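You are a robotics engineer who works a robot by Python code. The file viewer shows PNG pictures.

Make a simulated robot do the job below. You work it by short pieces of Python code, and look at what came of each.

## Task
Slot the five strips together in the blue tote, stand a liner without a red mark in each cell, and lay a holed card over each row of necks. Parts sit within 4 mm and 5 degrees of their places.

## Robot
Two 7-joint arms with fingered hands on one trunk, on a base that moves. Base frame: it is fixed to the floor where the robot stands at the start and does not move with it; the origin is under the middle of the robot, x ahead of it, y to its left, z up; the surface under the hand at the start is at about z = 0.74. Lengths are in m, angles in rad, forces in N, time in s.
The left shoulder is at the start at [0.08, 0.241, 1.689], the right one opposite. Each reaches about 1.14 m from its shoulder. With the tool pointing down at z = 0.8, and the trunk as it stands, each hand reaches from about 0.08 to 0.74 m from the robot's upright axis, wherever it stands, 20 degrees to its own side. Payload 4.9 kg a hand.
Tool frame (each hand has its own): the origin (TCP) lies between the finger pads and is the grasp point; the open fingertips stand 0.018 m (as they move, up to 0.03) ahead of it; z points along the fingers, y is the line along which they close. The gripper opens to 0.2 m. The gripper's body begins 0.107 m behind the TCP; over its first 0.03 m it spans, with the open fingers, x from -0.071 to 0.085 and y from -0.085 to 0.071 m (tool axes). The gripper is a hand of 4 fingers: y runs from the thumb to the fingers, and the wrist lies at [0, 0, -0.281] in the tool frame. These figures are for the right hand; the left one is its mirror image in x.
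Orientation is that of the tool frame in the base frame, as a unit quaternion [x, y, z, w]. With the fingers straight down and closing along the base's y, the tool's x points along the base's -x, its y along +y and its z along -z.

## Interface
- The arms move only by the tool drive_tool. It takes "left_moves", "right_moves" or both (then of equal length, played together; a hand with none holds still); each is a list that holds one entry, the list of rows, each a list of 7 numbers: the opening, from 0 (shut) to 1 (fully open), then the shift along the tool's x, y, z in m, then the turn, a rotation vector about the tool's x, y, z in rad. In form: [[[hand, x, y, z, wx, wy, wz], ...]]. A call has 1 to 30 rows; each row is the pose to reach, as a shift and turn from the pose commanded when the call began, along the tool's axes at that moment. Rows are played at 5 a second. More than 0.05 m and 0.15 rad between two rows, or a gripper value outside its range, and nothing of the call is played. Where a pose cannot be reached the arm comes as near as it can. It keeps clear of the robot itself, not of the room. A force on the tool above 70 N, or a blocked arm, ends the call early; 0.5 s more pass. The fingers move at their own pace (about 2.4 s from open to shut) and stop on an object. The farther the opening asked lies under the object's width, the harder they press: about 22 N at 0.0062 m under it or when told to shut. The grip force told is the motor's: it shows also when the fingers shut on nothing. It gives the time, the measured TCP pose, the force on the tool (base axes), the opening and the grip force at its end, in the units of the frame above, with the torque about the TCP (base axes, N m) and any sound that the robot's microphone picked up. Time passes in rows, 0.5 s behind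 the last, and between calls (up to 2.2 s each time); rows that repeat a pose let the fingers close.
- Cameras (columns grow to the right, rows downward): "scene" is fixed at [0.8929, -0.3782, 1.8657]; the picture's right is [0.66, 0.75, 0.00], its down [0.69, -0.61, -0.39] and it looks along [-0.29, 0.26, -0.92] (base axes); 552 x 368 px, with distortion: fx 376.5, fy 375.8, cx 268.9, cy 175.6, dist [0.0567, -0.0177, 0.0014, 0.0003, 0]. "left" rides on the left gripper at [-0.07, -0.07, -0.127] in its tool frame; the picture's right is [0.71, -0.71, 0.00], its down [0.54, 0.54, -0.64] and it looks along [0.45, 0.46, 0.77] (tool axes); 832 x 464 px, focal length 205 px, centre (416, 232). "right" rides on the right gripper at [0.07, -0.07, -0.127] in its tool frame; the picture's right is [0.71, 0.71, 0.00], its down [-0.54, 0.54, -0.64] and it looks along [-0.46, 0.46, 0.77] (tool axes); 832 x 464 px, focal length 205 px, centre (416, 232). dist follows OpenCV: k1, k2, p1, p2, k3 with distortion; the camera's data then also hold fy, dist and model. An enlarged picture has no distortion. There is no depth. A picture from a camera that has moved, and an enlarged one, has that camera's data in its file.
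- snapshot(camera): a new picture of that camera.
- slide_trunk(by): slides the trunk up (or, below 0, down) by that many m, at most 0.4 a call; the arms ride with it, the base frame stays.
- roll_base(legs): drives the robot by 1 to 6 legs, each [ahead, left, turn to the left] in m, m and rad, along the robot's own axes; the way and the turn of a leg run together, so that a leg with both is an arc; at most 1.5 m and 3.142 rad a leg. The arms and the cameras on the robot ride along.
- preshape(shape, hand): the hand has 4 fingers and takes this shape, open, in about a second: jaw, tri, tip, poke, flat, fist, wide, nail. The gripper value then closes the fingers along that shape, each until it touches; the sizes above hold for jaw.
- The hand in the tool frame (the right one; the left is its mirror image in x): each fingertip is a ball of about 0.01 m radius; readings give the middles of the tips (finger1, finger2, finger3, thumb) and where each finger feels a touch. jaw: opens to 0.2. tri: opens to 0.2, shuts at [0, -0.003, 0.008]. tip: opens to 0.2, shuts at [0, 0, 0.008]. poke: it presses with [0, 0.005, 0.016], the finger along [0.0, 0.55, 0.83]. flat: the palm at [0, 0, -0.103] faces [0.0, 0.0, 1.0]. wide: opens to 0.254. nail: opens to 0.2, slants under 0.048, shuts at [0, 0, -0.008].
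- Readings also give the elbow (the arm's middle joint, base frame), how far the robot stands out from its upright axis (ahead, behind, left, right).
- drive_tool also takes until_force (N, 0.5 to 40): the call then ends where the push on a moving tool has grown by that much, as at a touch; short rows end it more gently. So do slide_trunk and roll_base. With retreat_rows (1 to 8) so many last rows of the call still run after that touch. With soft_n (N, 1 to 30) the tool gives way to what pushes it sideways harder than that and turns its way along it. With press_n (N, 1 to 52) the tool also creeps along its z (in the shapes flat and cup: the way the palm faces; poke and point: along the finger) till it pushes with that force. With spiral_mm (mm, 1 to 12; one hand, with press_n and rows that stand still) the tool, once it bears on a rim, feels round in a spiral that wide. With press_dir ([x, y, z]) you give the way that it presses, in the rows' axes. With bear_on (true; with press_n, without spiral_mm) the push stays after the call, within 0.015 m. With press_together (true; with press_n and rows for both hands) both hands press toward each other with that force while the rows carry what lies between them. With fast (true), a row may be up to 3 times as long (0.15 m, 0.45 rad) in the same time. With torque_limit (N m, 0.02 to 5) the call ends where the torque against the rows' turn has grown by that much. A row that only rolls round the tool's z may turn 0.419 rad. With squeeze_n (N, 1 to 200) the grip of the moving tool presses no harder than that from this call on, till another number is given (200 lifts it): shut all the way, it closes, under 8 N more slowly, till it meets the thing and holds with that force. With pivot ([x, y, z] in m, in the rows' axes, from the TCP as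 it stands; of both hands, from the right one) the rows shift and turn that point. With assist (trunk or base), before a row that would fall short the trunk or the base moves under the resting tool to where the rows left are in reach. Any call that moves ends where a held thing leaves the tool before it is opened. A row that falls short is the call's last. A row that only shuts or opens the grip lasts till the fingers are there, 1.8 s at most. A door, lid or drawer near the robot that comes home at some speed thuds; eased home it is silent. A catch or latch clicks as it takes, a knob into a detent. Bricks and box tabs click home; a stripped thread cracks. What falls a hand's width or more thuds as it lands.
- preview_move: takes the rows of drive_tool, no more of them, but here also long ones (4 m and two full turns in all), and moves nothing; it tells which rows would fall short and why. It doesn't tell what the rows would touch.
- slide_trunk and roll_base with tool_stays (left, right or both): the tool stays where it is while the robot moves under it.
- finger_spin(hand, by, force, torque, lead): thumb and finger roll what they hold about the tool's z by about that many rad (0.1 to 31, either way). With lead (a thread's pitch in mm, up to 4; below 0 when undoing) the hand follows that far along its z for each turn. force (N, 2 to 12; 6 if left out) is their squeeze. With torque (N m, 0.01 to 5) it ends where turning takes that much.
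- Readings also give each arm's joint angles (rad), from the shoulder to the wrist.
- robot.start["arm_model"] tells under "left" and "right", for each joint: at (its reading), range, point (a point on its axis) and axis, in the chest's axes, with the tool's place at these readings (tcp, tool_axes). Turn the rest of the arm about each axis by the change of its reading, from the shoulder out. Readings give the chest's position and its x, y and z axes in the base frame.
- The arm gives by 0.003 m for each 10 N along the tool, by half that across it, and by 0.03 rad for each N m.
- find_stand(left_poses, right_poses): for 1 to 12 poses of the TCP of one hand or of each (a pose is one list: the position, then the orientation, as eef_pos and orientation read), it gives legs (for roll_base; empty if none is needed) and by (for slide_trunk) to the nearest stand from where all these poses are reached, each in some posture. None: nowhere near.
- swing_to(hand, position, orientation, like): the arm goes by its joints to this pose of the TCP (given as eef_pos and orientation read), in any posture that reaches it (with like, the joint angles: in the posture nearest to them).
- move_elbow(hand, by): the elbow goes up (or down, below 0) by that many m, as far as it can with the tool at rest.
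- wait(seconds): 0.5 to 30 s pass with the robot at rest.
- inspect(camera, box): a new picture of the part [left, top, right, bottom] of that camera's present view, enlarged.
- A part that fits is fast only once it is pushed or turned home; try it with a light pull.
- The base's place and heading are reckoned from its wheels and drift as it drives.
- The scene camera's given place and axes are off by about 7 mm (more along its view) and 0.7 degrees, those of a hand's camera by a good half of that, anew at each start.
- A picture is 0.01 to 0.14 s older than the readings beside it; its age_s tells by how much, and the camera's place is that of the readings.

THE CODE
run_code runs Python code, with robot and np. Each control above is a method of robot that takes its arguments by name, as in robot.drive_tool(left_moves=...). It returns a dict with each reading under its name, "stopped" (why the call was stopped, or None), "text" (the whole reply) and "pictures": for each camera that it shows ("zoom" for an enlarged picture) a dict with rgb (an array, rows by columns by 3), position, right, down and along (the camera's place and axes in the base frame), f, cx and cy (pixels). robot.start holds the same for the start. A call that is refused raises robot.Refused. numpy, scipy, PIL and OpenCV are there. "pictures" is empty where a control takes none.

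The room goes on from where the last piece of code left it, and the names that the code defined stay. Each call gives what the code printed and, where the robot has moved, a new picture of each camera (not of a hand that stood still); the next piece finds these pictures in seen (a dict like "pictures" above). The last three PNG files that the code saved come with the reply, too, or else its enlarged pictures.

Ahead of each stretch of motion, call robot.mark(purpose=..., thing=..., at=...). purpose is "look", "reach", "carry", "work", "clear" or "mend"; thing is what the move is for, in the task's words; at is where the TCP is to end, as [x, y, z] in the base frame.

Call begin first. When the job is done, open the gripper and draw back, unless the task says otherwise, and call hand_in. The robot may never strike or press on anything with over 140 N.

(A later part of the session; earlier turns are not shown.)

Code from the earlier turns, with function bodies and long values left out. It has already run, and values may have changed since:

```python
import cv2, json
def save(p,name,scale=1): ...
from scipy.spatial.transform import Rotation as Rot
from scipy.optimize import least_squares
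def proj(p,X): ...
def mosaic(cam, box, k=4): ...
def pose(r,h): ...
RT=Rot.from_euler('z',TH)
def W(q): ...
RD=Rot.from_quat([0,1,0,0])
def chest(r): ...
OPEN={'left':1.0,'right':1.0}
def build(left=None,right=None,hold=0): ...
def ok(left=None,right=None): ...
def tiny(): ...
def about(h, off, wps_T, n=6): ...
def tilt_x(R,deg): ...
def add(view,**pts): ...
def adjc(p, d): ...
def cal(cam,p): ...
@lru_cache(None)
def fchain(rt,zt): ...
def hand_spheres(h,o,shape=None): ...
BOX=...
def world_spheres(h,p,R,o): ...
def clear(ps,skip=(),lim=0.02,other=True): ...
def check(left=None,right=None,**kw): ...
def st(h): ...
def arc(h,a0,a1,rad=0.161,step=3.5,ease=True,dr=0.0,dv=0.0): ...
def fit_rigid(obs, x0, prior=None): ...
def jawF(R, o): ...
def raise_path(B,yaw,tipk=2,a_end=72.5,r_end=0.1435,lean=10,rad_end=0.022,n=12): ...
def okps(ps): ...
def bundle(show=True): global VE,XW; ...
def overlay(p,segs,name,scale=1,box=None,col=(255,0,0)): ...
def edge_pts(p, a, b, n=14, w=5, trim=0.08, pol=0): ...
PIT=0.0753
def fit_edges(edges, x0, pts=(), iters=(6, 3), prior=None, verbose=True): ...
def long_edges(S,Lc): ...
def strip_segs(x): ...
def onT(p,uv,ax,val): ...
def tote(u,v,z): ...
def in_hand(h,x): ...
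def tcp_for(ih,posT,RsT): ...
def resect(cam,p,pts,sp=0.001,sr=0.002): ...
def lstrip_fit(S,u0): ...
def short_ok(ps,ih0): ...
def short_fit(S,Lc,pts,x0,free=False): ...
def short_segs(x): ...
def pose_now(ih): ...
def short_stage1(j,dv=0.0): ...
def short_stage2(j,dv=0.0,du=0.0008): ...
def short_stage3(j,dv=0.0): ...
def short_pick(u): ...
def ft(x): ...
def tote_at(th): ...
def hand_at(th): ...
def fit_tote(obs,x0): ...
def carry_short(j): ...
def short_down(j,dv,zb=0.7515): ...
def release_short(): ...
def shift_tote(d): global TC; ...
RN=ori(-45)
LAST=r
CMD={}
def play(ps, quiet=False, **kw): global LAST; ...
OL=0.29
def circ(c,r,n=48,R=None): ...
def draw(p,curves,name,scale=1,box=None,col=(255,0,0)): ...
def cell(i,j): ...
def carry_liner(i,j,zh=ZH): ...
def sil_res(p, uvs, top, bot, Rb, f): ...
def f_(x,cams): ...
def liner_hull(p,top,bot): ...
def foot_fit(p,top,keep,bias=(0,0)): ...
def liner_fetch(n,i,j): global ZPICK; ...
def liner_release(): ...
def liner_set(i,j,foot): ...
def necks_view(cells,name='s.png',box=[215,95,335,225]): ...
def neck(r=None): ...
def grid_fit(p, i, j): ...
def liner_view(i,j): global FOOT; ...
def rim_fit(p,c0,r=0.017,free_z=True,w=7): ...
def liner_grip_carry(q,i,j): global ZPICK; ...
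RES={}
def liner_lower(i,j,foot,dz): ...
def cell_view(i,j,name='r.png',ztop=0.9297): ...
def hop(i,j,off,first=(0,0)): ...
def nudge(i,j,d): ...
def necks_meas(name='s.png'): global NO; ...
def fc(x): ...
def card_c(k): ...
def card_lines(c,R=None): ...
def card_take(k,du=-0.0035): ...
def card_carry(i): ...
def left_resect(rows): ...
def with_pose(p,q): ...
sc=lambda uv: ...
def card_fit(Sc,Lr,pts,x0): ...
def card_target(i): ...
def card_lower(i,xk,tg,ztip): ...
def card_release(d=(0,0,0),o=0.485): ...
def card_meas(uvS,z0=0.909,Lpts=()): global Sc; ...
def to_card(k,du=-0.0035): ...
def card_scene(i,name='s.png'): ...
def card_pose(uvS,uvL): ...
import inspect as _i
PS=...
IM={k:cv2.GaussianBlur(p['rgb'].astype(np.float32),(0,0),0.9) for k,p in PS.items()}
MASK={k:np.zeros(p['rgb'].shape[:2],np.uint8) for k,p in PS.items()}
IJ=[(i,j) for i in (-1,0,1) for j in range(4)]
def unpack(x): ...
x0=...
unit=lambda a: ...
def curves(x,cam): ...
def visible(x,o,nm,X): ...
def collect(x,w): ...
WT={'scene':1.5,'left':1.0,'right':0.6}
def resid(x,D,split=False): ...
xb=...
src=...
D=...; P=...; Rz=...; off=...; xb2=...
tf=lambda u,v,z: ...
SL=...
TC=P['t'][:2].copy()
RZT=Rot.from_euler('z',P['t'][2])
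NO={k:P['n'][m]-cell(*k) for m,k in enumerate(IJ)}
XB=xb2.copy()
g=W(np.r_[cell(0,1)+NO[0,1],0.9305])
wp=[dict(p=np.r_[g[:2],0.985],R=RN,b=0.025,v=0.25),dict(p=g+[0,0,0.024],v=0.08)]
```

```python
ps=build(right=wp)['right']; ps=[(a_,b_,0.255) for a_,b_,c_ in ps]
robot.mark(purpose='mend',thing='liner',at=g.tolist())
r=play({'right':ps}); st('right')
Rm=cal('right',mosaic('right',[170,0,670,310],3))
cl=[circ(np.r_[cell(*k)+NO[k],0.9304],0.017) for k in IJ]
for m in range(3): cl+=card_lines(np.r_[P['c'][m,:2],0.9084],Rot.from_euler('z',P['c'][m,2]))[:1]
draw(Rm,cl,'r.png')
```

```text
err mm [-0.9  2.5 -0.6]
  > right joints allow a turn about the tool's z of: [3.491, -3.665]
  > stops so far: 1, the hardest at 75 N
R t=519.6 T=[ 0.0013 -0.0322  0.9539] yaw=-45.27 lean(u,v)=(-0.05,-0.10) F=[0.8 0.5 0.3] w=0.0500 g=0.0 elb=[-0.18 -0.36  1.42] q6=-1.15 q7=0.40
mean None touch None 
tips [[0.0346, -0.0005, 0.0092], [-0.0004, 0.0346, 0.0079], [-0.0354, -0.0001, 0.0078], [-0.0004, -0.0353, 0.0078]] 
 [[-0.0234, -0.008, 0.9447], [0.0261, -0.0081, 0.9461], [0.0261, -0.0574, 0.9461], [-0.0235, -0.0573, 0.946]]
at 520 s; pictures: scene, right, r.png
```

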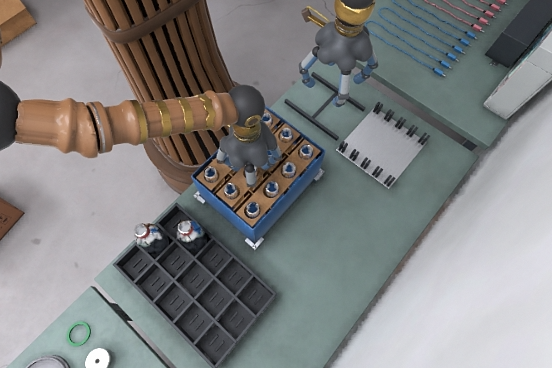

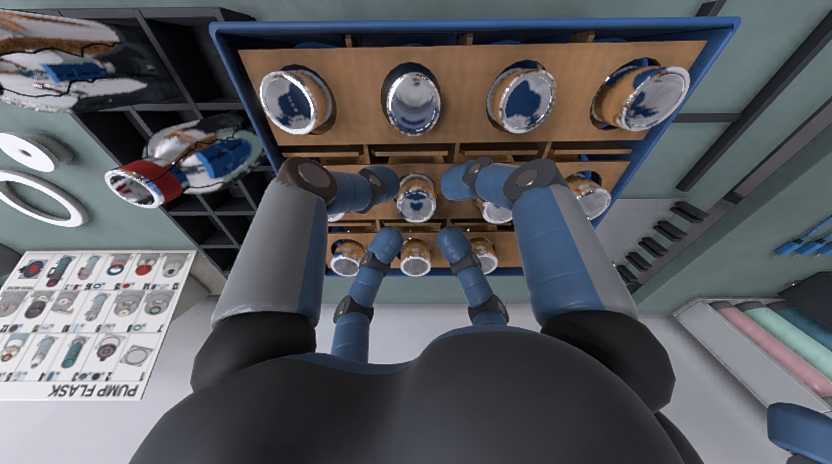

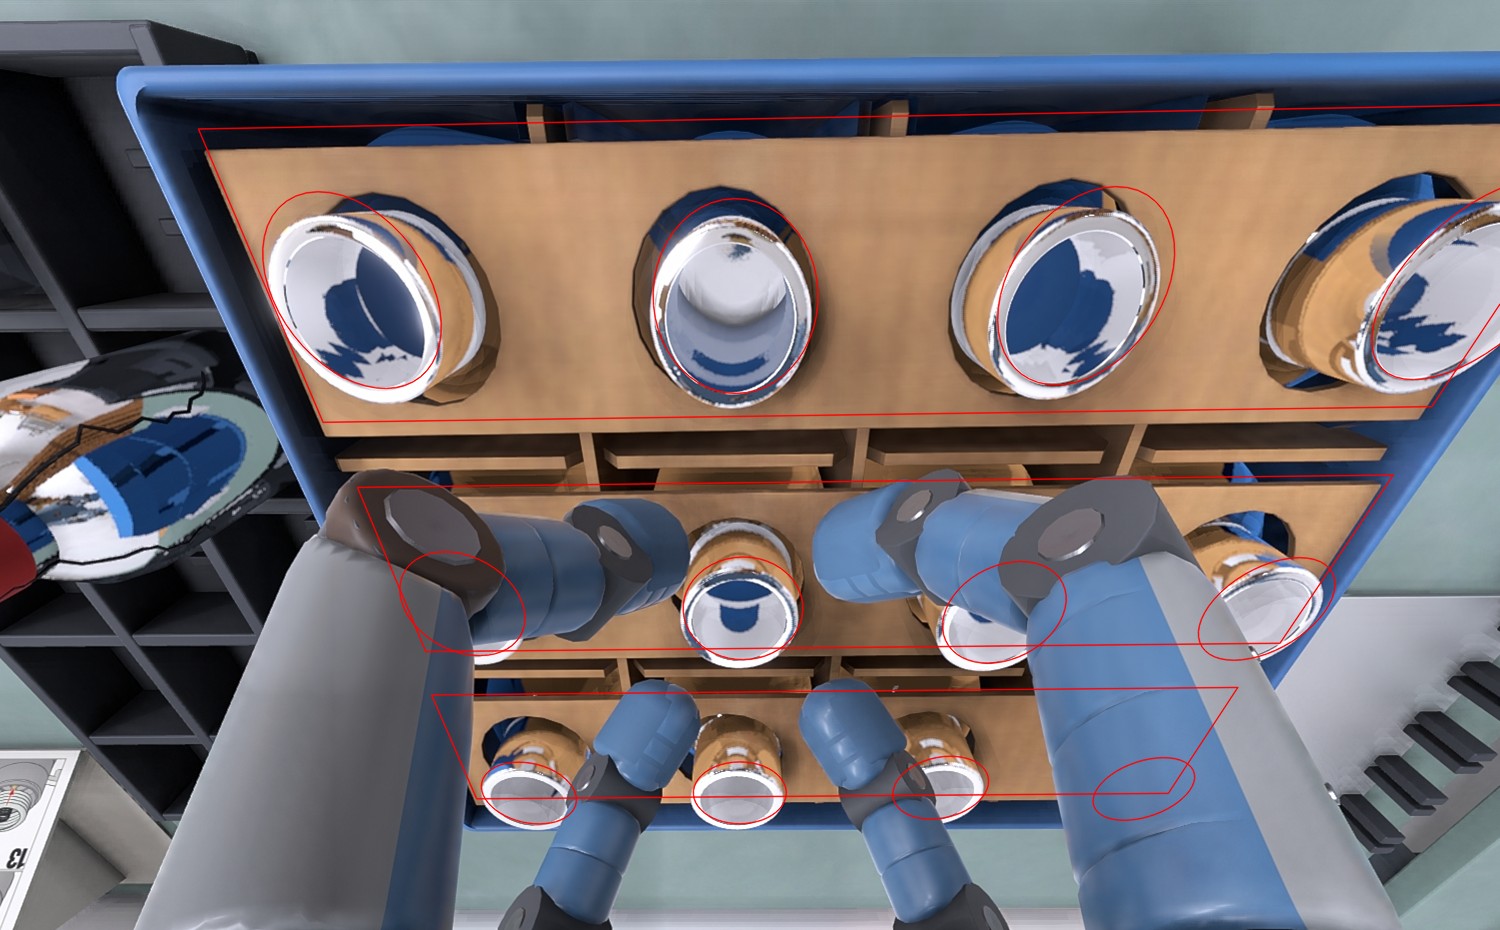

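```python
def hand_mask(shape,k,l,t):
    m=np.zeros(shape,np.uint8)
    for poly in ([(205,330),(272,178),(285,155),(320,155),(340,170),(385,162),(404,178),(402,198),(372,215),(332,222),(326,330)],[(438,175),(462,160),(492,154),(520,160),(555,155),(572,185),(645,320),(512,330),(508,212),(470,205),(442,202)],[(330,330),(350,270),(372,228),(392,222),(406,236),(400,262),(372,330)],[(433,236),(448,222),(470,230),(492,275),(510,330),(466,330),(440,265)]):
        cv2.fillPoly(m,[((np.array(poly)-[l,t])*k).astype(np.int32)],1)
    return m
PS['r2']=cal('right',mosaic('right',[190,0,770,300],4)); IM['r2']=cv2.GaussianBlur(PS['r2']['rgb'].astype(np.float32),(0,0),0.9); MASK['r2']=hand_mask(IM['r2'].shape[:2],4,190,0); WT['r2']=0.8
def unpack(x): return dict(left=x[0:6],right=x[6:12],scene=np.zeros(6),t=x[12:19],c=x[19:28].reshape(3,3),cs=x[28:32],n=x[32:56].reshape(12,2),ns=x[56:59],r2=x[59:65])
obs={(-1,0):(353,308),(-1,1):(730,311),(-1,2):(1073,304),(0,1):(740,619),(1,0):(527,798),(1,1):(738,798)}
Xr=W(np.array([np.r_[cell(*k)+NO[k],0.9304] for k in obs])); uv=(np.array(list(obs.values()))/3+[170-190,0])*4
s=least_squares(lambda d:np.r_[(proj(adjc(PS['r2'],d),Xr)-uv).ravel()/2,d[:3]/0.003,d[3:]/0.01],np.zeros(6),x_scale='jac'); print(s.x,s.fun.round(1), XB[6:12])
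x0=np.r_[x0[:59],s.x]; SG=np.r_[[0.003]*3,[0.01]*3,[0.003]*3,[0.01]*3,[0.01]*2,0.02,0.003,0.003,0.002,0.001,[0.01,0.01,0.02]*3,0.001,0.002,0.002,0.0005,[0.01]*24,0.002,0.002,0.001,[0.003]*3,[0.01]*3]
def resid(x,D,split=False):
    r=[]; names=[]
    for cam in PS:
        p,o,cs=curves(x,cam)
        for (nm,X),(k,q,nn) in zip(cs,D[cam]):
            if len(k): r.append(((proj(p,W(X[k]))-q)*nn).sum(1)*WT[cam]); names.append((cam,nm))
    return dict(zip(names,r)) if split else np.concatenate(r+[(x-x0)/SG])
def bundle(x,ws):
    global P,off,D
    for w in ws:
        D=collect(x,w); sb=least_squares(resid,x,args=(D,),loss='soft_l1',f_scale=0.7,x_scale='jac',max_nfev=20); x=sb.x
    P=unpack(x); Rz=Rot.from_euler('z',P['t'][2]); off=np.array([Rz.inv().apply(np.r_[P['n'][m]-P['t'][:2],0])[:2]-[i*PIT,(j-1.5)*PIT] for m,(i,j) in enumerate(IJ)])
    print('tote',P['t'].round(4),'card',P['cs'].round(4),'neck',P['ns'].round(4),'med',np.median(np.abs(sb.fun)).round(2)); print((np.linalg.norm(off,axis=1)*1000).round(1)); print((off*1000).round(1).tolist())
    print('cards',[(Rz.inv().apply(np.r_[P['c'][m,:2]-P['t'][:2],0])[:2]*1000-[(m-1)*PIT*1000,0]).round(1).tolist() for m in range(3)],np.degrees(P['c'][:,2]-P['t'][2]).round(2))
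    print({k:(len(v),round(float(np.median(v)),1),round(float(np.std(v)),1)) for k,v in resid(x,D,True).items() if k[1][0]=='w'}); return x
XB4=bundle(np.r_[XB,s.x],(6,4,3.5))
Rz=Rot.from_euler('z',P['t'][2]); SL=[np.array([tf(a_*PIT/2+e,-0.148,0.9052),tf(a_*PIT/2+e,0.148,0.9052)]) for a_ in (-1,1) for e in (-0.0015,0.0015)]+[np.array([tf(-0.11,b_*PIT+e,0.9052),tf(0.11,b_*PIT+e,0.9052)]) for b_ in (-1,0,1) for e in (-0.0015,0.0015)]
p,o,cs=curves(XB4,'r2'); draw(p,[np.vstack([X,X[:1]]) if nm[0]=='n' else X for nm,X in cs]+SL,'r.png',scale=0.8)
```

```text
[ 0.0008 -0.0004 -0.0009  0.0057  0.0009  0.0018] [ 0.1  0.1  0.1  1.5  0.8 -0.7 -0.7 -1.8 -0.   0.5 -0.8  0.1  0.3 -0.1 -0.3  0.6  0.1  0.2] [ 0.     -0.0027 -0.0039 -0.0014 -0.0025 -0.0001]
tote [ 0.0032 -0.0014 -0.0027  0.1138  0.1516  0.9133  0.002 ] card [ 0.9085  0.0289  0.1458 -0.0003] neck [0.0165 0.9303 0.0005] med 0.28
[1.4 3.  1.6 3.1 2.9 4.4 3.6 2.2 2.1 3.7 0.7 1.2]
[[-1.4, -0.1], [0.1, 3.0], [-1.2, -1.0], [-1.8, 2.5], [-2.9, 0.5], [-0.9, 4.3], [0.9, 3.5], [0.2, 2.2], [1.7, 1.2], [2.0, 3.0], [-0.3, 0.6], [0.8, -0.8]]
cards [[-0.8, 1.0], [-1.2, 3.3], [0.0, -0.6]] [0.41 0.35 0.34]
{('scene', 'w-u'): (40, -0.1, 0.2), ('scene', 'w+u'): (38, -0.0, 0.7), ('scene', 'w-v'): (34, 0.1, 0.7), ('scene', 'w+v'): (40, 0.2, 0.3), ('left', 'w+u'): (22, -0.0, 0.1), ('left', 'w-v'): (27, -0.1, 0.3), ('left', 'w+v'): (27, -0.3, 0.5), ('right', 'w+u'): (36, 0.1, 0.1), ('right', 'w-v'): (22, 0.0, 0.2), ('r2', 'w-u'): (13, -0.0, 0.1), ('r2', 'w+u'): (11, 0.1, 0.1), ('r2', 'w-v'): (15, 0.1, 0.1), ('r2', 'w+v'): (27, -0.1, 0.3)}
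at 520 s; pictures: r.png
```

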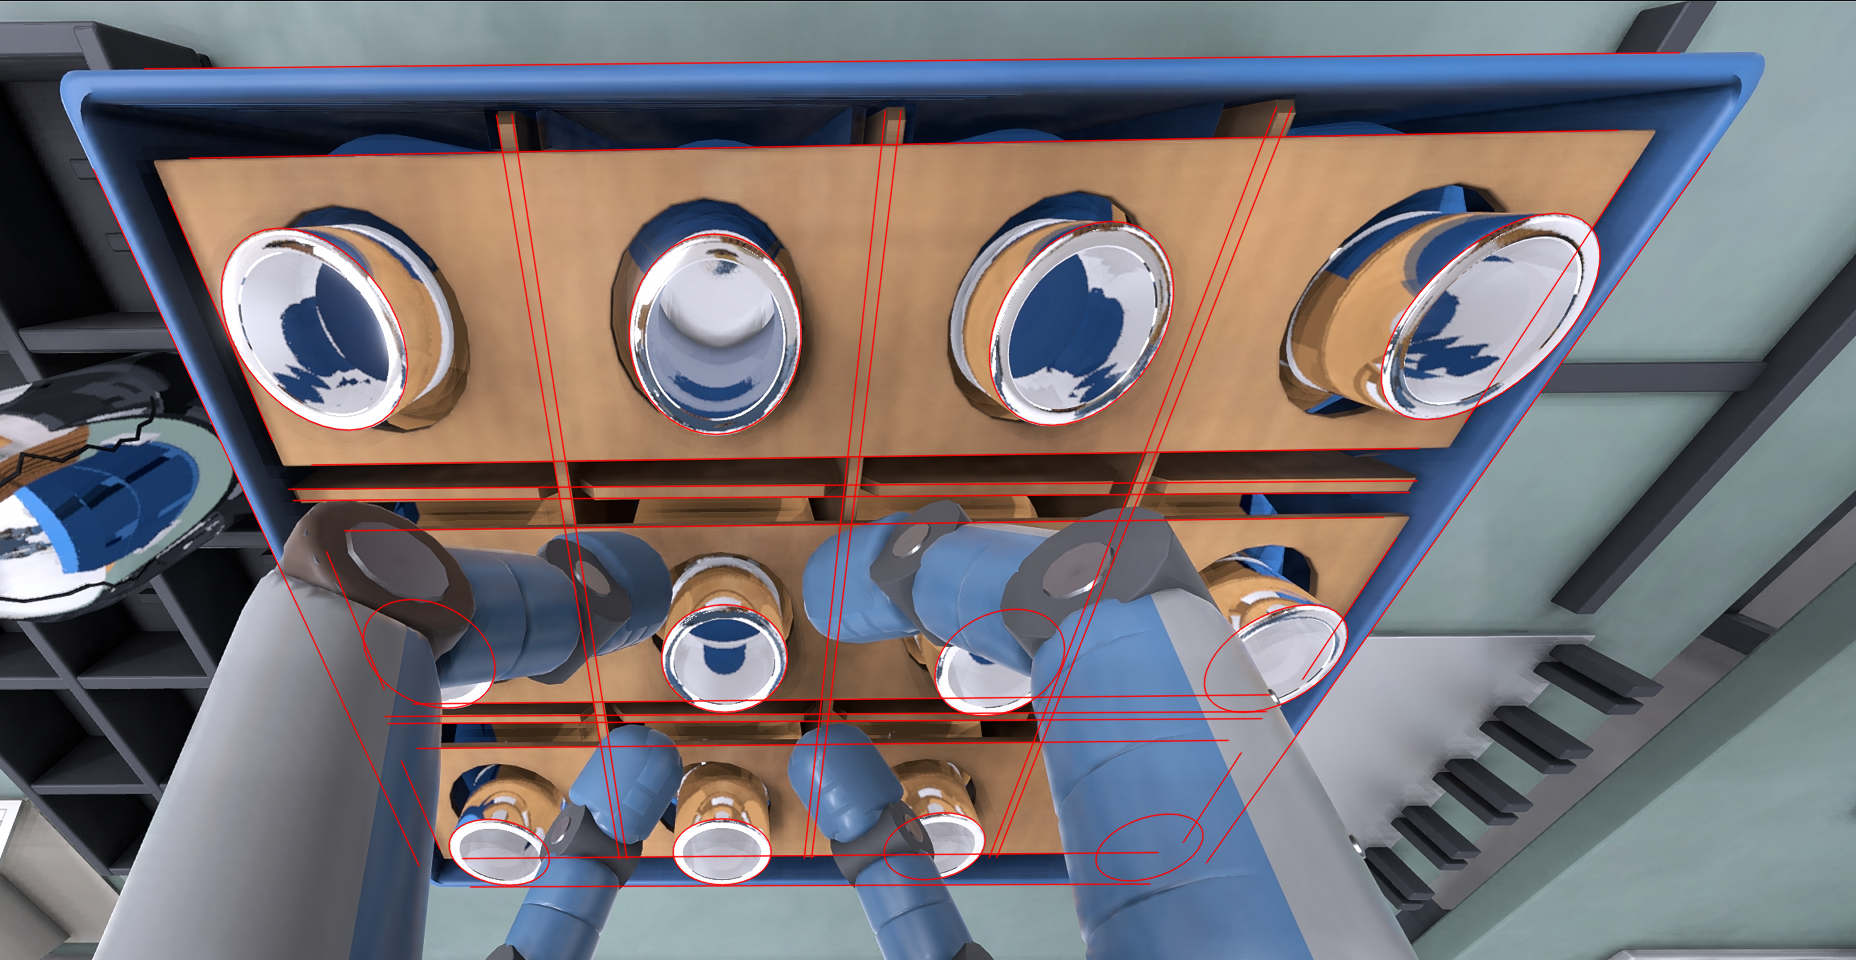

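```python
def nudge2(d):
    p,R=pose(LAST,'right'); Rc_=CMD['right']
    r=play({'right':[(p,Rc_,0.0)]*4},quiet=True,squeeze_n=8)
    if r['right_grip_force']<6: r=play({'right':[(pose(r,'right')[0],CMD['right'],0.0)]},quiet=True)
    st('right')
    if not all(r.get('right_touch') or [None]): print('grip?',r.get('right_touch')); return False
    p0,R0=pose(r,'right'); D=RT.apply(np.r_[d,0]); Rc_=CMD['right']
    r=play({'right':[(p0+[0,0,0.003],Rc_,0.0),(p0+D*0.4+[0,0,0.0035],Rc_,0.0),(p0+D*0.85+[0,0,0.0035],Rc_,0.0),(p0+D+[0,0,0.003],Rc_,0.0),(p0+D+[0,0,0.001],Rc_,0.0),(p0+D-[0,0,0.0005],Rc_,0.0)]},quiet=True)
    print('moved',np.round(RT.inv().apply(pose(r,'right')[0]-p0)*1000,1),'turned',np.degrees(RT.inv().apply((pose(r,'right')[1]*R0.inv()).as_rotvec())).round(2),'F',r['right_ft_force'])
    return liner_release()
p,R=pose(LAST,'right'); g=W(np.r_[cell(0,1)+NO[0,1],0.9308])
ps=[(np.r_[p[:2]+(g[:2]-p[:2])*min(1,(m+1)/2),p[2]+(g[2]-p[2])*s_],CMD['right'],0.255) for m,s_ in enumerate((0.21,0.42,0.63,0.82,0.94,1.0))]
robot.mark(purpose='mend',thing='liner',at=g.tolist())
r=play({'right':ps},until_force=3.0); st('right')
if not r['stopped'] and not any(r.get('right_touch') or []):
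    robot.mark(purpose='mend',thing='liner',at=(g+RT.apply([0.0004,-0.0058,0])).tolist())
    print(nudge2(np.array([0.0004,-0.0058])))
Rm=cal('right',mosaic('right',[190,0,770,300],3)); save(Rm,'r.png')
```

```text
err mm [0.2 0.4 0.5]
  > right joints allow a turn about the tool's z of: [3.491, -3.491]
  > stops so far: 1, the hardest at 75 N
R t=521.3 T=[ 0.0024 -0.0343  0.9313] yaw=-45.12 lean(u,v)=(-0.10,0.05) F=[0.3 0.1 0.7] w=0.0500 g=0.1 elb=[-0.18 -0.36  1.41] q6=-1.13 q7=0.38
mean None touch None 
tips [[0.0346, -0.0005, 0.0092], [-0.0004, 0.0346, 0.0079], [-0.0354, -0.0001, 0.0078], [-0.0004, -0.0353, 0.0078]] 
 [[-0.0223, -0.0101, 0.922], [0.0272, -0.0102, 0.9234], [0.0273, -0.0594, 0.9236], [-0.0223, -0.0595, 0.9235]]
mean [-0.1143 -0.1065  0.26  ] touch [[0.0157, -0.0008, 0.0076], [-0.0008, 0.0165, 0.0078], [-0.0178, -0.0007, 0.0081], [-0.0018, -0.0177, 0.007]] 
tips [[0.0235, 0.0004, 0.0073], [0.0008, 0.0247, 0.0082], [-0.0247, -0.0002, 0.0074], [0.0002, -0.0256, 0.0078]] 
 [[-0.0139, -0.0173, 0.9236], [0.0194, -0.0163, 0.9227], [0.0197, -0.0519, 0.9235], [-0.0158, -0.0522, 0.9231]]
moved [ 2.1 -5.8 -0.8] turned [0. 0. 0.] F [0.6, -0.1, -1.3]
released True 0.0439 None [-0.5, -0.6, 0.2]
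True
at 526 s; pictures: scene, right, r.png
```

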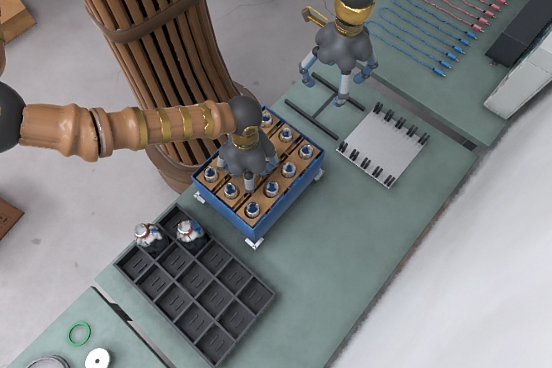

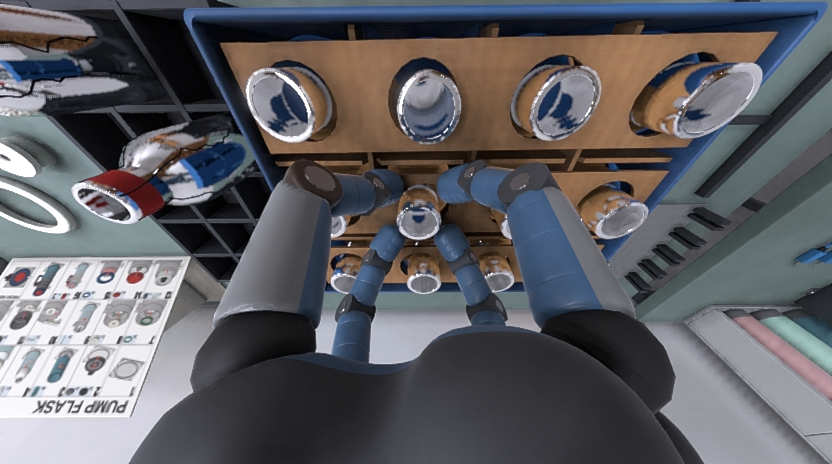

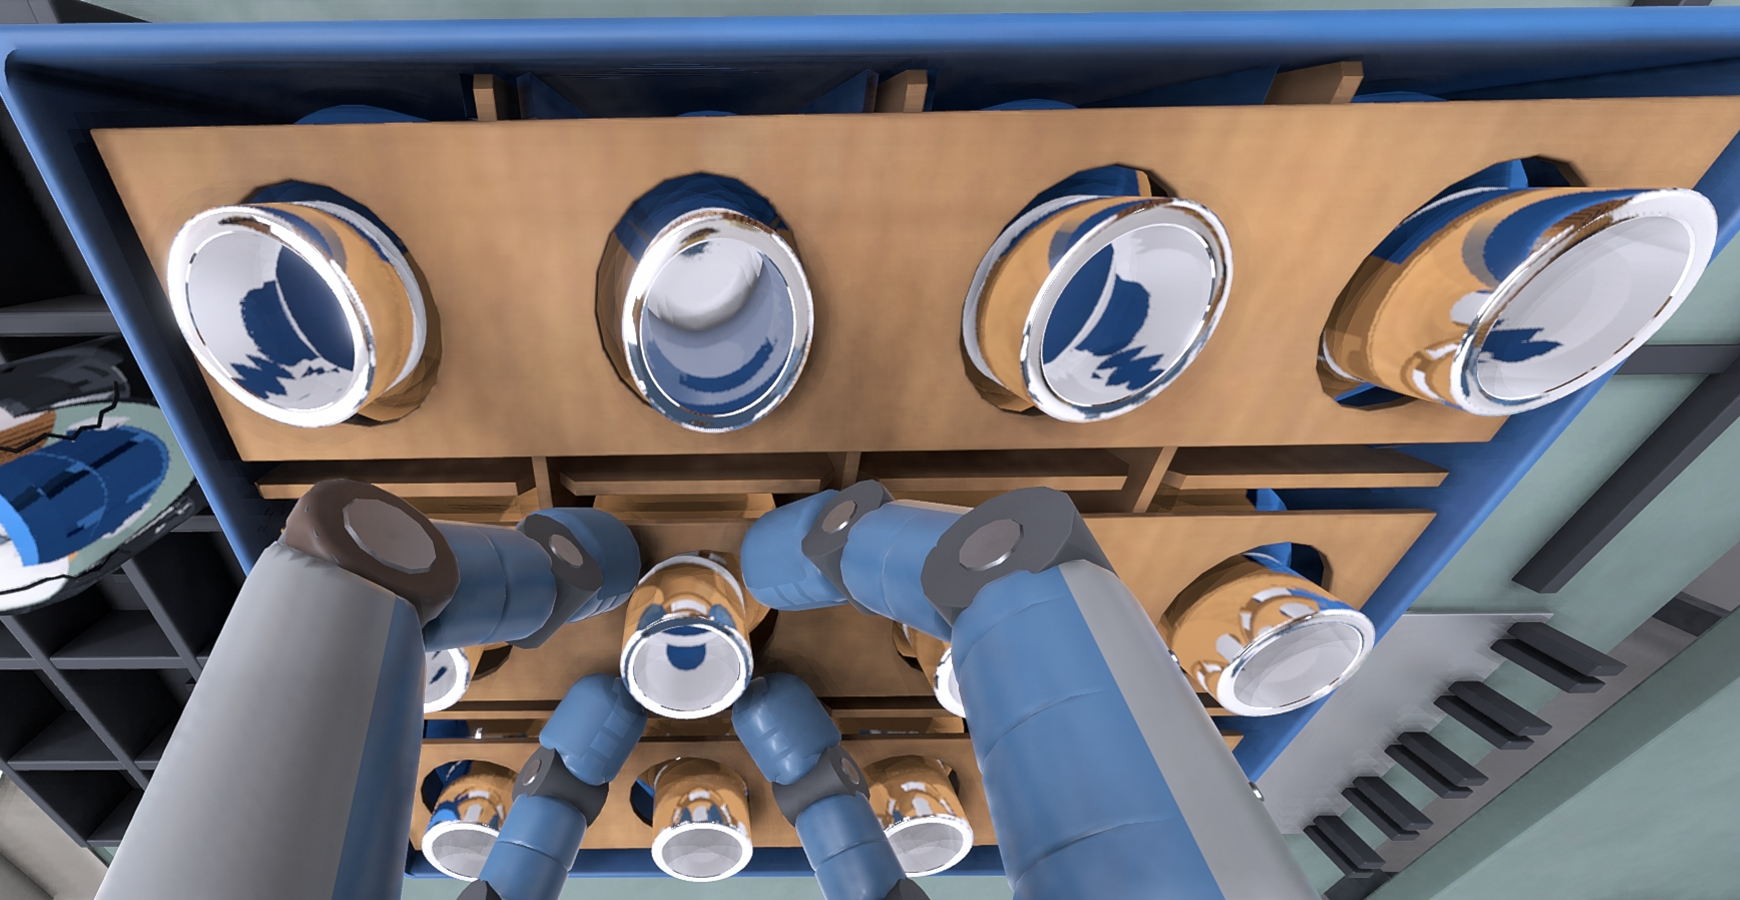

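```python
PS_all,IM_all,MASK_all=dict(PS),dict(IM),dict(MASK)
def remeasure(x,moved,guess={},cams=('r2','left'),cards=(1,),fn='r.png'):
    global PS,P
    PS={}
    if 'r2' in cams: PS['r2']=cal('right',mosaic('right',[150,0,830,300],4)); MASK['r2']=hand_mask(PS['r2']['rgb'].shape[:2],4,150,0)
    if 'left' in cams: PS['left']=cal('left',mosaic('left',[0,0,400,240],5))
    if 'scene' in cams: PS['scene']=cal('scene',mosaic('scene',[185,90,335,245],6))
    for k in PS: IM[k]=cv2.GaussianBlur(PS[k]['rgb'].astype(np.float32),(0,0),0.9)
    x=x.copy(); idx=list(range(59,65)) if 'r2' in cams else []
    for k in moved: m=IJ.index(k); idx+=[32+2*m,33+2*m]; x[32+2*m:34+2*m]+=guess.get(k,0)
    for m in cards: idx+=[19+3*m,20+3*m,21+3*m]
    for w in (12,7,4,3.5):
        D=collect(x,w)
        def f(y): z=x.copy(); z[idx]=y; return resid(z,D)
        s=least_squares(f,x[idx],loss='soft_l1',f_scale=0.7,x_scale='jac',max_nfev=20); x[idx]=s.x
    P=unpack(x); Rz=Rot.from_euler('z',P['t'][2]); off=np.array([Rz.inv().apply(np.r_[P['n'][m]-P['t'][:2],0])[:2]-[i*PIT,(j-1.5)*PIT] for m,(i,j) in enumerate(IJ)])
    print('med',np.median(np.abs(s.fun)).round(2),{k:(off[IJ.index(k)]*1000).round(1).tolist() for k in moved},{k:(len(v),round(float(np.median(np.abs(v))),1)) for k,v in resid(x,D,True).items() if k[1] in ['n%d'%IJ.index(q) for q in moved]})
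    print('cards',[(Rz.inv().apply(np.r_[P['c'][m,:2]-P['t'][:2],0])[:2]*1000-[(m-1)*PIT*1000,0]).round(1).tolist() for m in range(3)],np.degrees(P['c'][:,2]-P['t'][2]).round(2))
    for m,k in enumerate(IJ): NO[k]=P['n'][m]-cell(*k)
    for cam,fn,sc_ in (('r2','r.png',0.65),('left','l.png',0.8),('scene','s.png',1.4)):
        if cam in PS: p,o,cs=curves(x,cam); draw(p,[np.vstack([X,X[:1]]) if nm[0]=='n' else X for nm,X in cs],fn,scale=sc_)
    return x
XB5=remeasure(XB4,[(0,1)],{(0,1):np.array([0.002,-0.0058])})
```

```text
med 0.42 {(0, 1): [1.7, -4.1]} {('r2', 'n5'): (22, 1.0), ('left', 'n5'): (33, 0.5)}
cards [[-0.8, 1.0], [0.3, 2.6], [0.0, -0.6]] [0.41 0.36 0.34]
at 526 s; pictures: r.png, l.png
```

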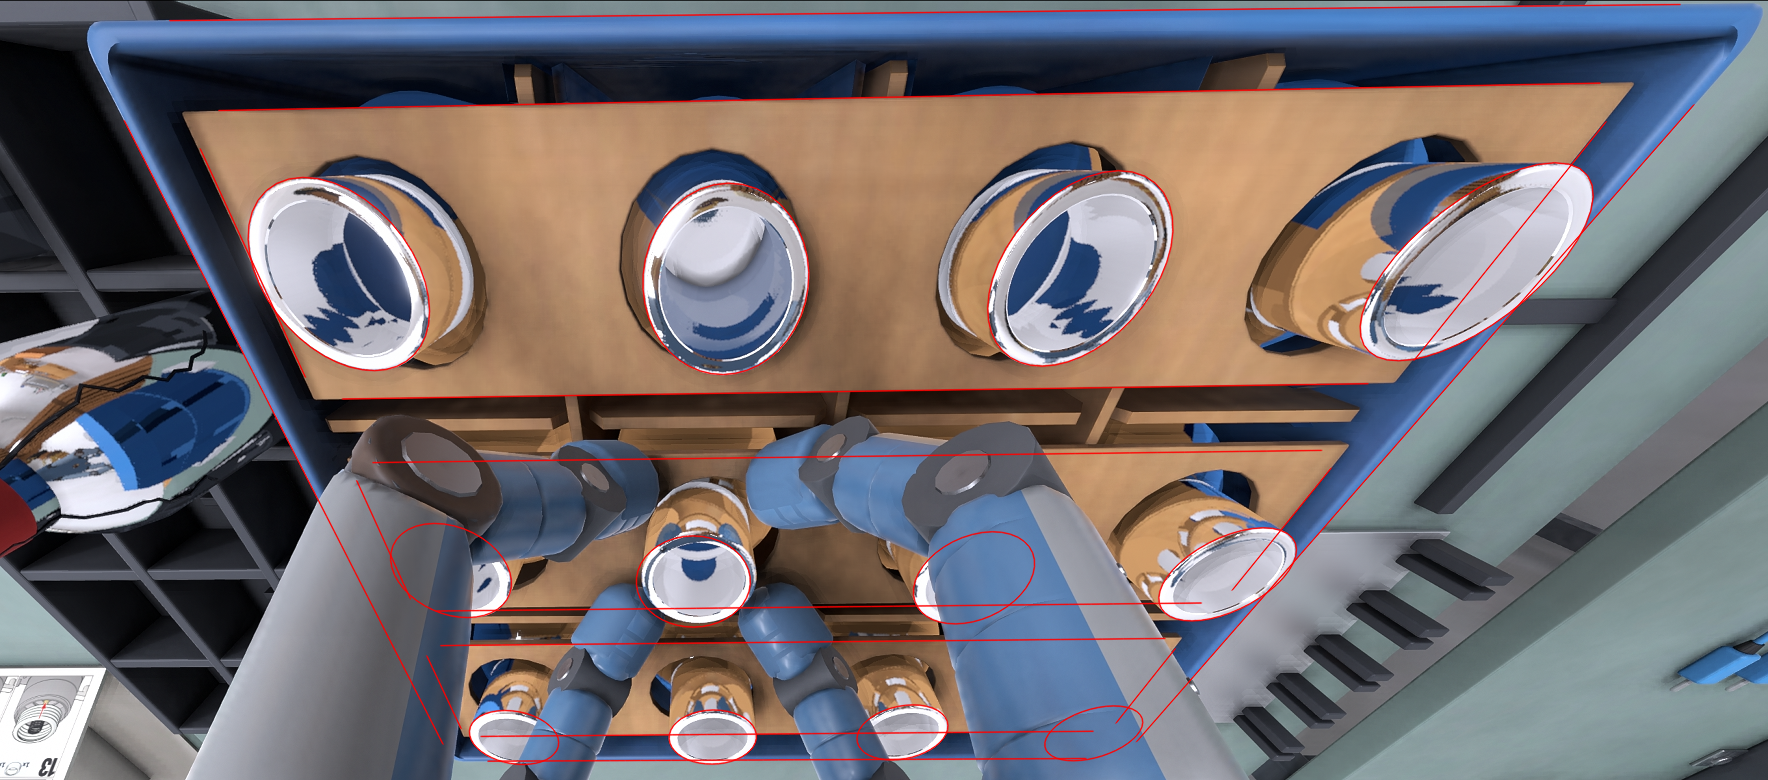

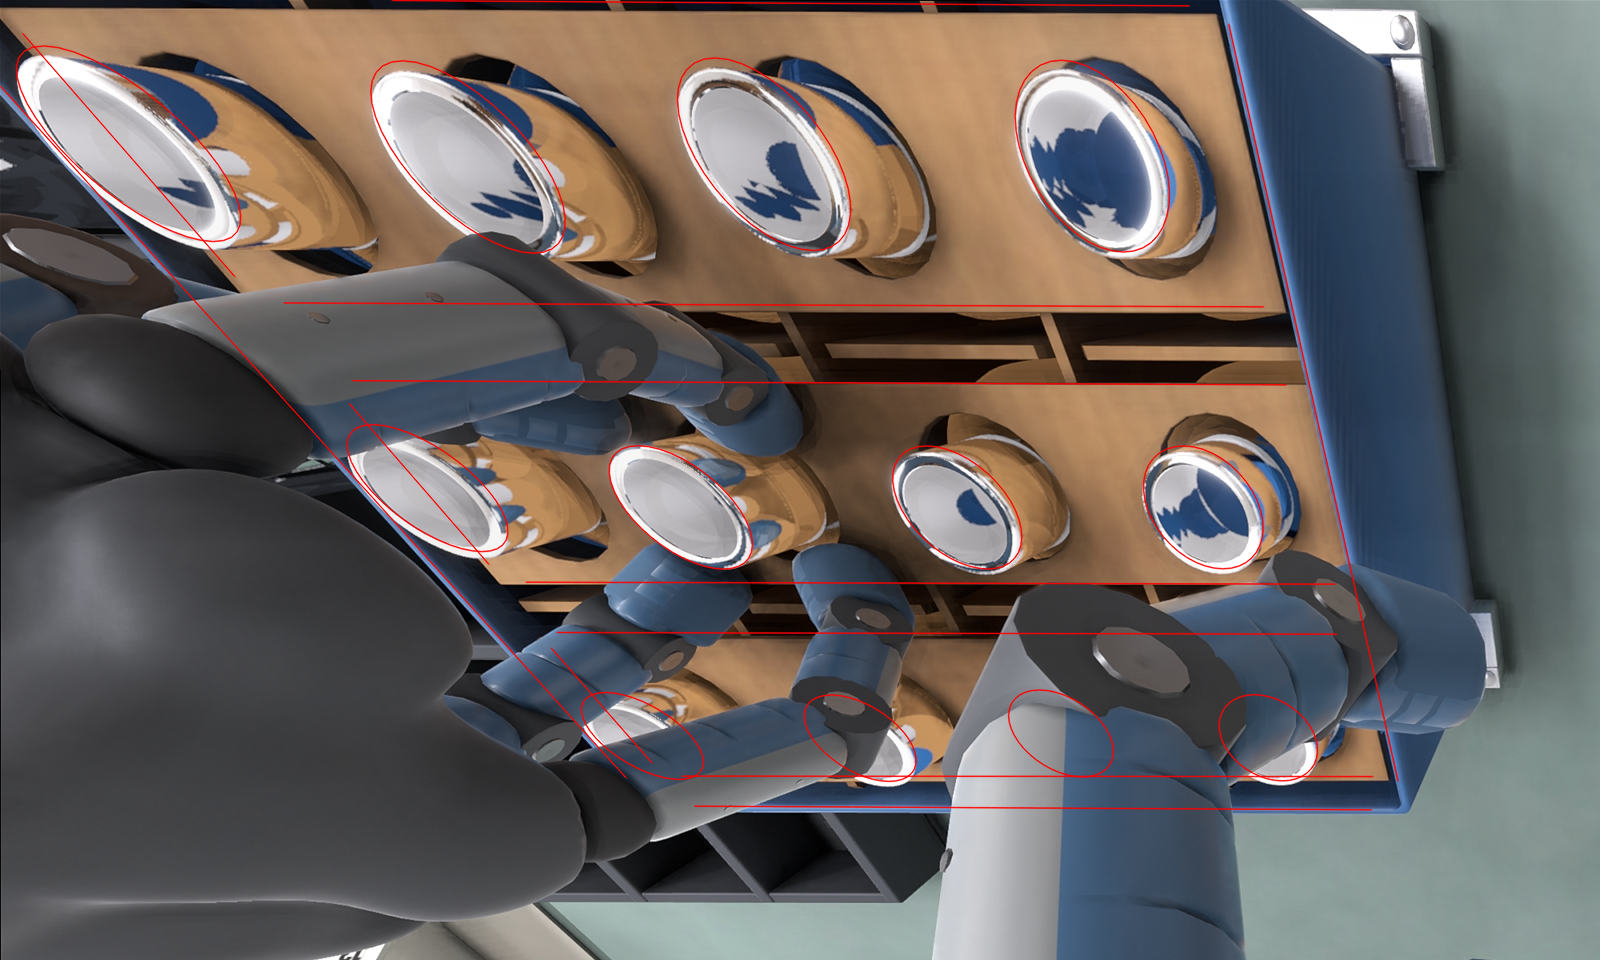

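```python
src=_i.getsource(remeasure).replace("idx=list(range(59,65)) if 'r2' in cams else []","idx=(list(range(59,65)) if 'r2' in cams else [])+(list(range(6)) if 'left' in cams else [])"); exec(src); SRC_RM=src
M0L=MASK_all['left'].copy()
def lmask(polys):
    m=M0L.copy()
    for q in polys: cv2.fillPoly(m,[(np.array(q)*1.25).astype(np.int32)],1)
    MASK['left']=m
lmask([[(0,205),(180,275),(440,245),(490,225),(690,300),(815,385),(805,445),(760,465),(700,440),(620,455),(480,440),(340,460),(470,620),(590,610),(650,545),(760,580),(790,550),(860,540),(920,600),(900,740),(860,785),(590,870),(400,960),(0,960)]])
XB5=remeasure(XB4,[(0,1)],{(0,1):np.array([0.002,-0.0065])})
```

```text
med 0.33 {(0, 1): [-0.0, -2.5]} {('r2', 'n5'): (30, 0.5), ('left', 'n5'): (24, 0.3)}
cards [[-0.8, 1.0], [-1.2, 2.6], [0.0, -0.6]] [0.41 0.4  0.34]
at 526 s; pictures: r.png, l.png
```

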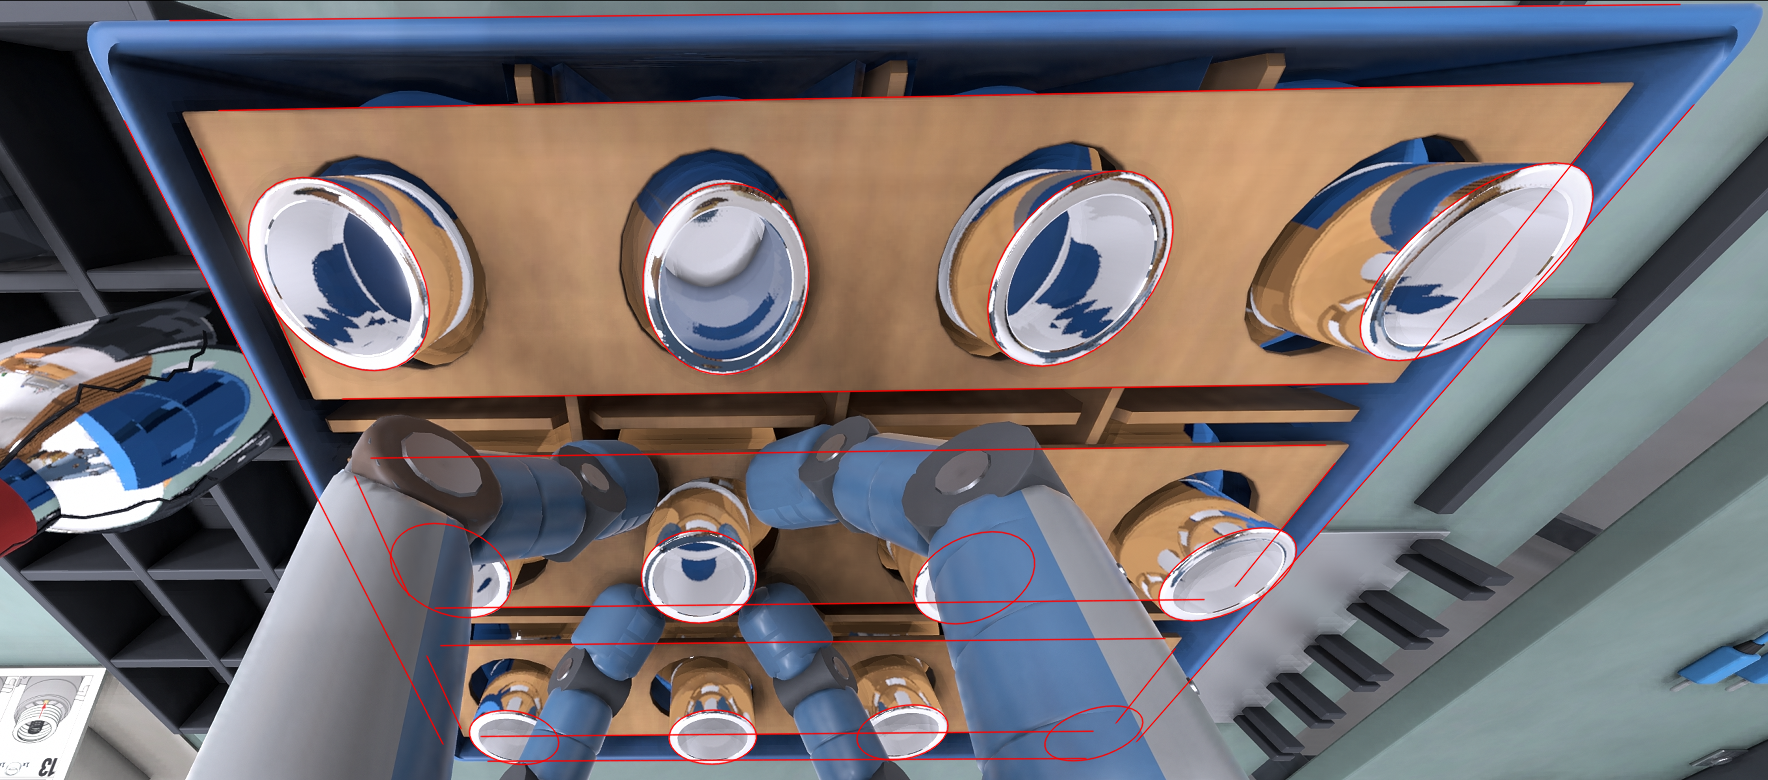

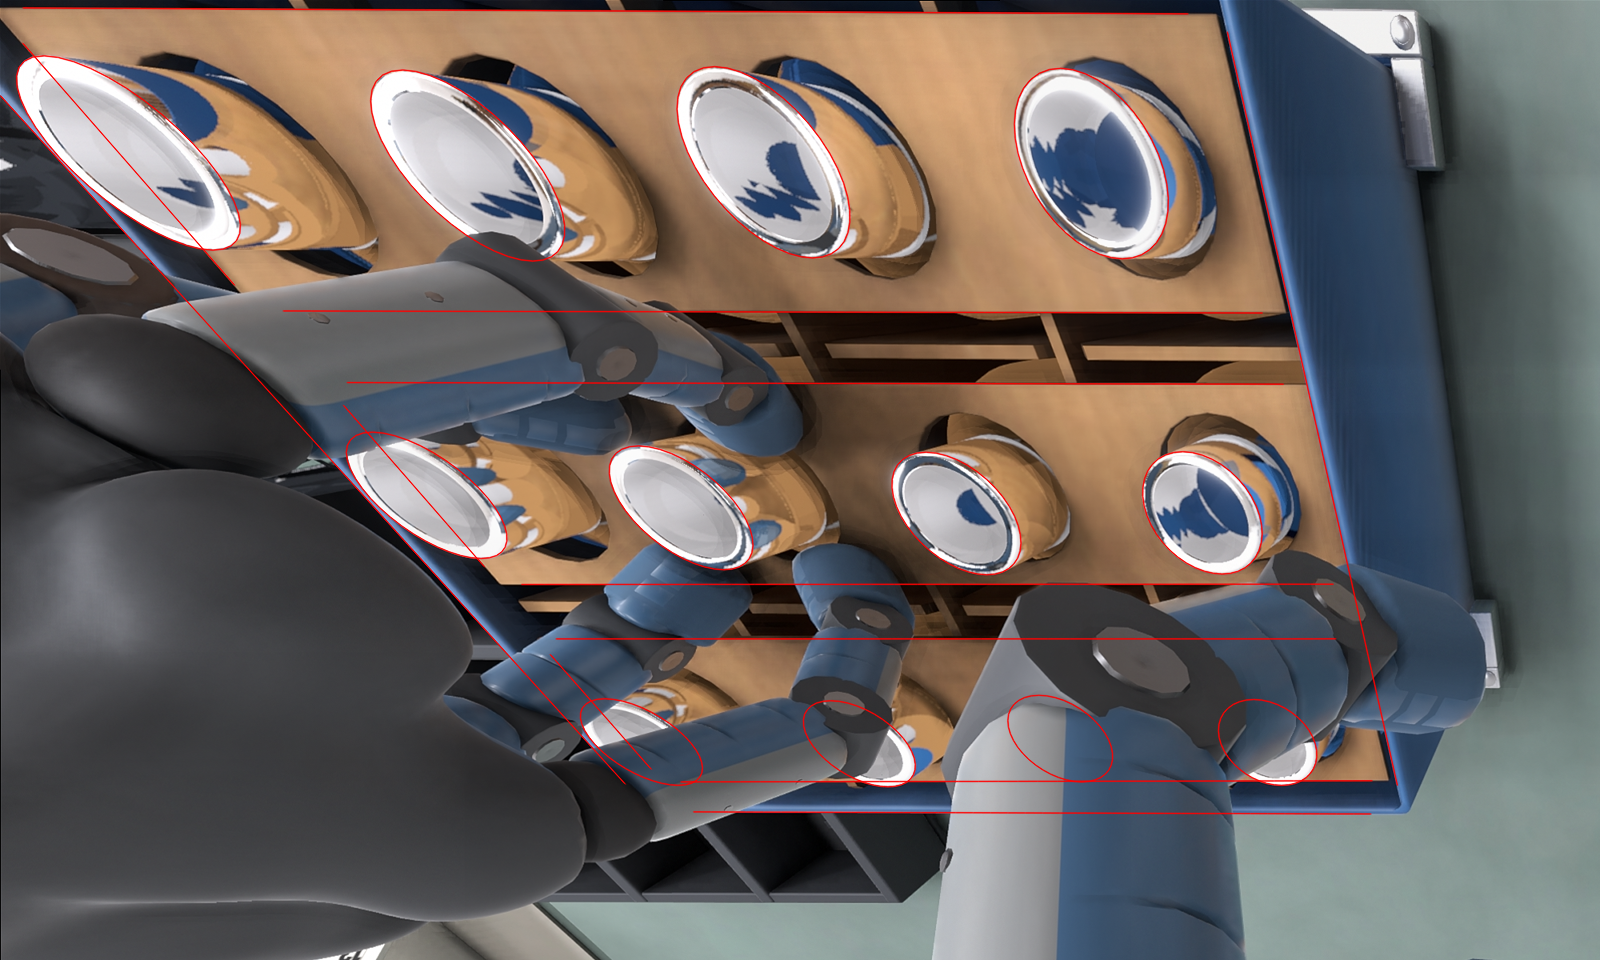

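```python
def hop2(i,j,o=0.255,z=0.9308):
    p,R=pose(LAST,'right'); g=W(np.r_[cell(i,j)+NO[i,j],z]); o0=OPEN['right']
    wp=[dict(p=p+[0,0,0.012],v=0.06),dict(p=np.r_[p[:2],0.968],b=0.008,v=0.12),dict(p=np.r_[g[:2],0.968],R=RN,b=0.008),dict(p=g+[0,0,0.02],v=0.1),dict(p=g,v=0.05)]
    ps=build(right=wp)['right']; ps=[(a_,b_,o0 if k<2 else o) for k,(a_,b_,c_) in enumerate(ps)]
    clear({'right':ps},skip=('necks',))
    if not ok(right=wp): return False
    robot.mark(purpose='mend',thing='liner',at=g.tolist())
    r=play({'right':ps}); st('right')
    return not r['stopped'] and not any(r.get('right_touch') or []) and np.linalg.norm(pose(r,'right')[0]-g)<0.003
if hop2(0,2):
    d=np.array([-0.0011,-0.0027]); robot.mark(purpose='mend',thing='liner',at=(pose(LAST,'right')[0]+RT.apply(np.r_[d,0])).tolist())
    print(nudge2(d))
    XB6=remeasure(XB5,[(0,2)],{(0,2):np.array([-0.001,-0.003])},cams=('r2',),cards=())
```

```text
8 rows; near: {('right', 'long1'): (0.0108, 'tip0', 7), ('right', 'long2'): (0.008, 'tip1', 7), ('right', 'sh-1'): (0.0186, 'tip3', 0), ('right', 'sh0'): (0.0122, 'tip3', 7), ('right', 'cards'): (0.0039, 'tip0', 7), ('right', 'sh1'): (0.0093, 'tip1', 7)}
   err mm [-0.5 -0.9  0.7]
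  > right joints allow a turn about the tool's z of: [3.316, -3.665]
  > stops so far: 1, the hardest at 75 N
R t=529.0 T=[0.0037 0.0388 0.9315] yaw=-45.12 lean(u,v)=(-0.10,0.05) F=[-0.1 -0.1 -0.1] w=0.0499 g=0.0 elb=[-0.15 -0.31  1.39] q6=-1.18 q7=0.48
mean None touch None 
tips [[0.0351, 0.0, 0.0078], [0.0004, 0.0351, 0.0086], [-0.0346, -0.0004, 0.0093], [0.0001, -0.0342, 0.0078]] 
 [[-0.0211, 0.0637, 0.9236], [0.0283, 0.0639, 0.9229], [0.0278, 0.014, 0.9223], [-0.0206, 0.0148, 0.9237]]
mean [ 0.248  -0.0313 -0.09  ] touch [[0.0162, 0.0003, 0.0083], [-0.0001, 0.0162, 0.0079], [-0.0171, 0.0002, 0.0096], [-0.0011, -0.0175, 0.0072]] 
tips [[0.024, 0.0002, 0.0074], [-0.0002, 0.0238, 0.0084], [-0.0236, 0.0006, 0.0089], [-0.0005, -0.0236, 0.0068]] 
 [[-0.013, 0.0556, 0.924], [0.0208, 0.0551, 0.923], [0.0208, 0.0221, 0.9225], [-0.0126, 0.0214, 0.9246]]
moved [-2.5 -2.5 -0.3] turned [0.05 0.1  0.  ] F [0.4, 0.1, -0.9]
released True 0.0447 None [0.5, 0.8, 0.0]
True
med 0.26 {(0, 2): [-2.9, 2.2]} {('r2', 'n6'): (29, 0.5)}
cards [[-0.8, 1.0], [-1.2, 2.6], [0.0, -0.6]] [0.41 0.4  0.34]
at 534 s; pictures: scene, right, r.png
```

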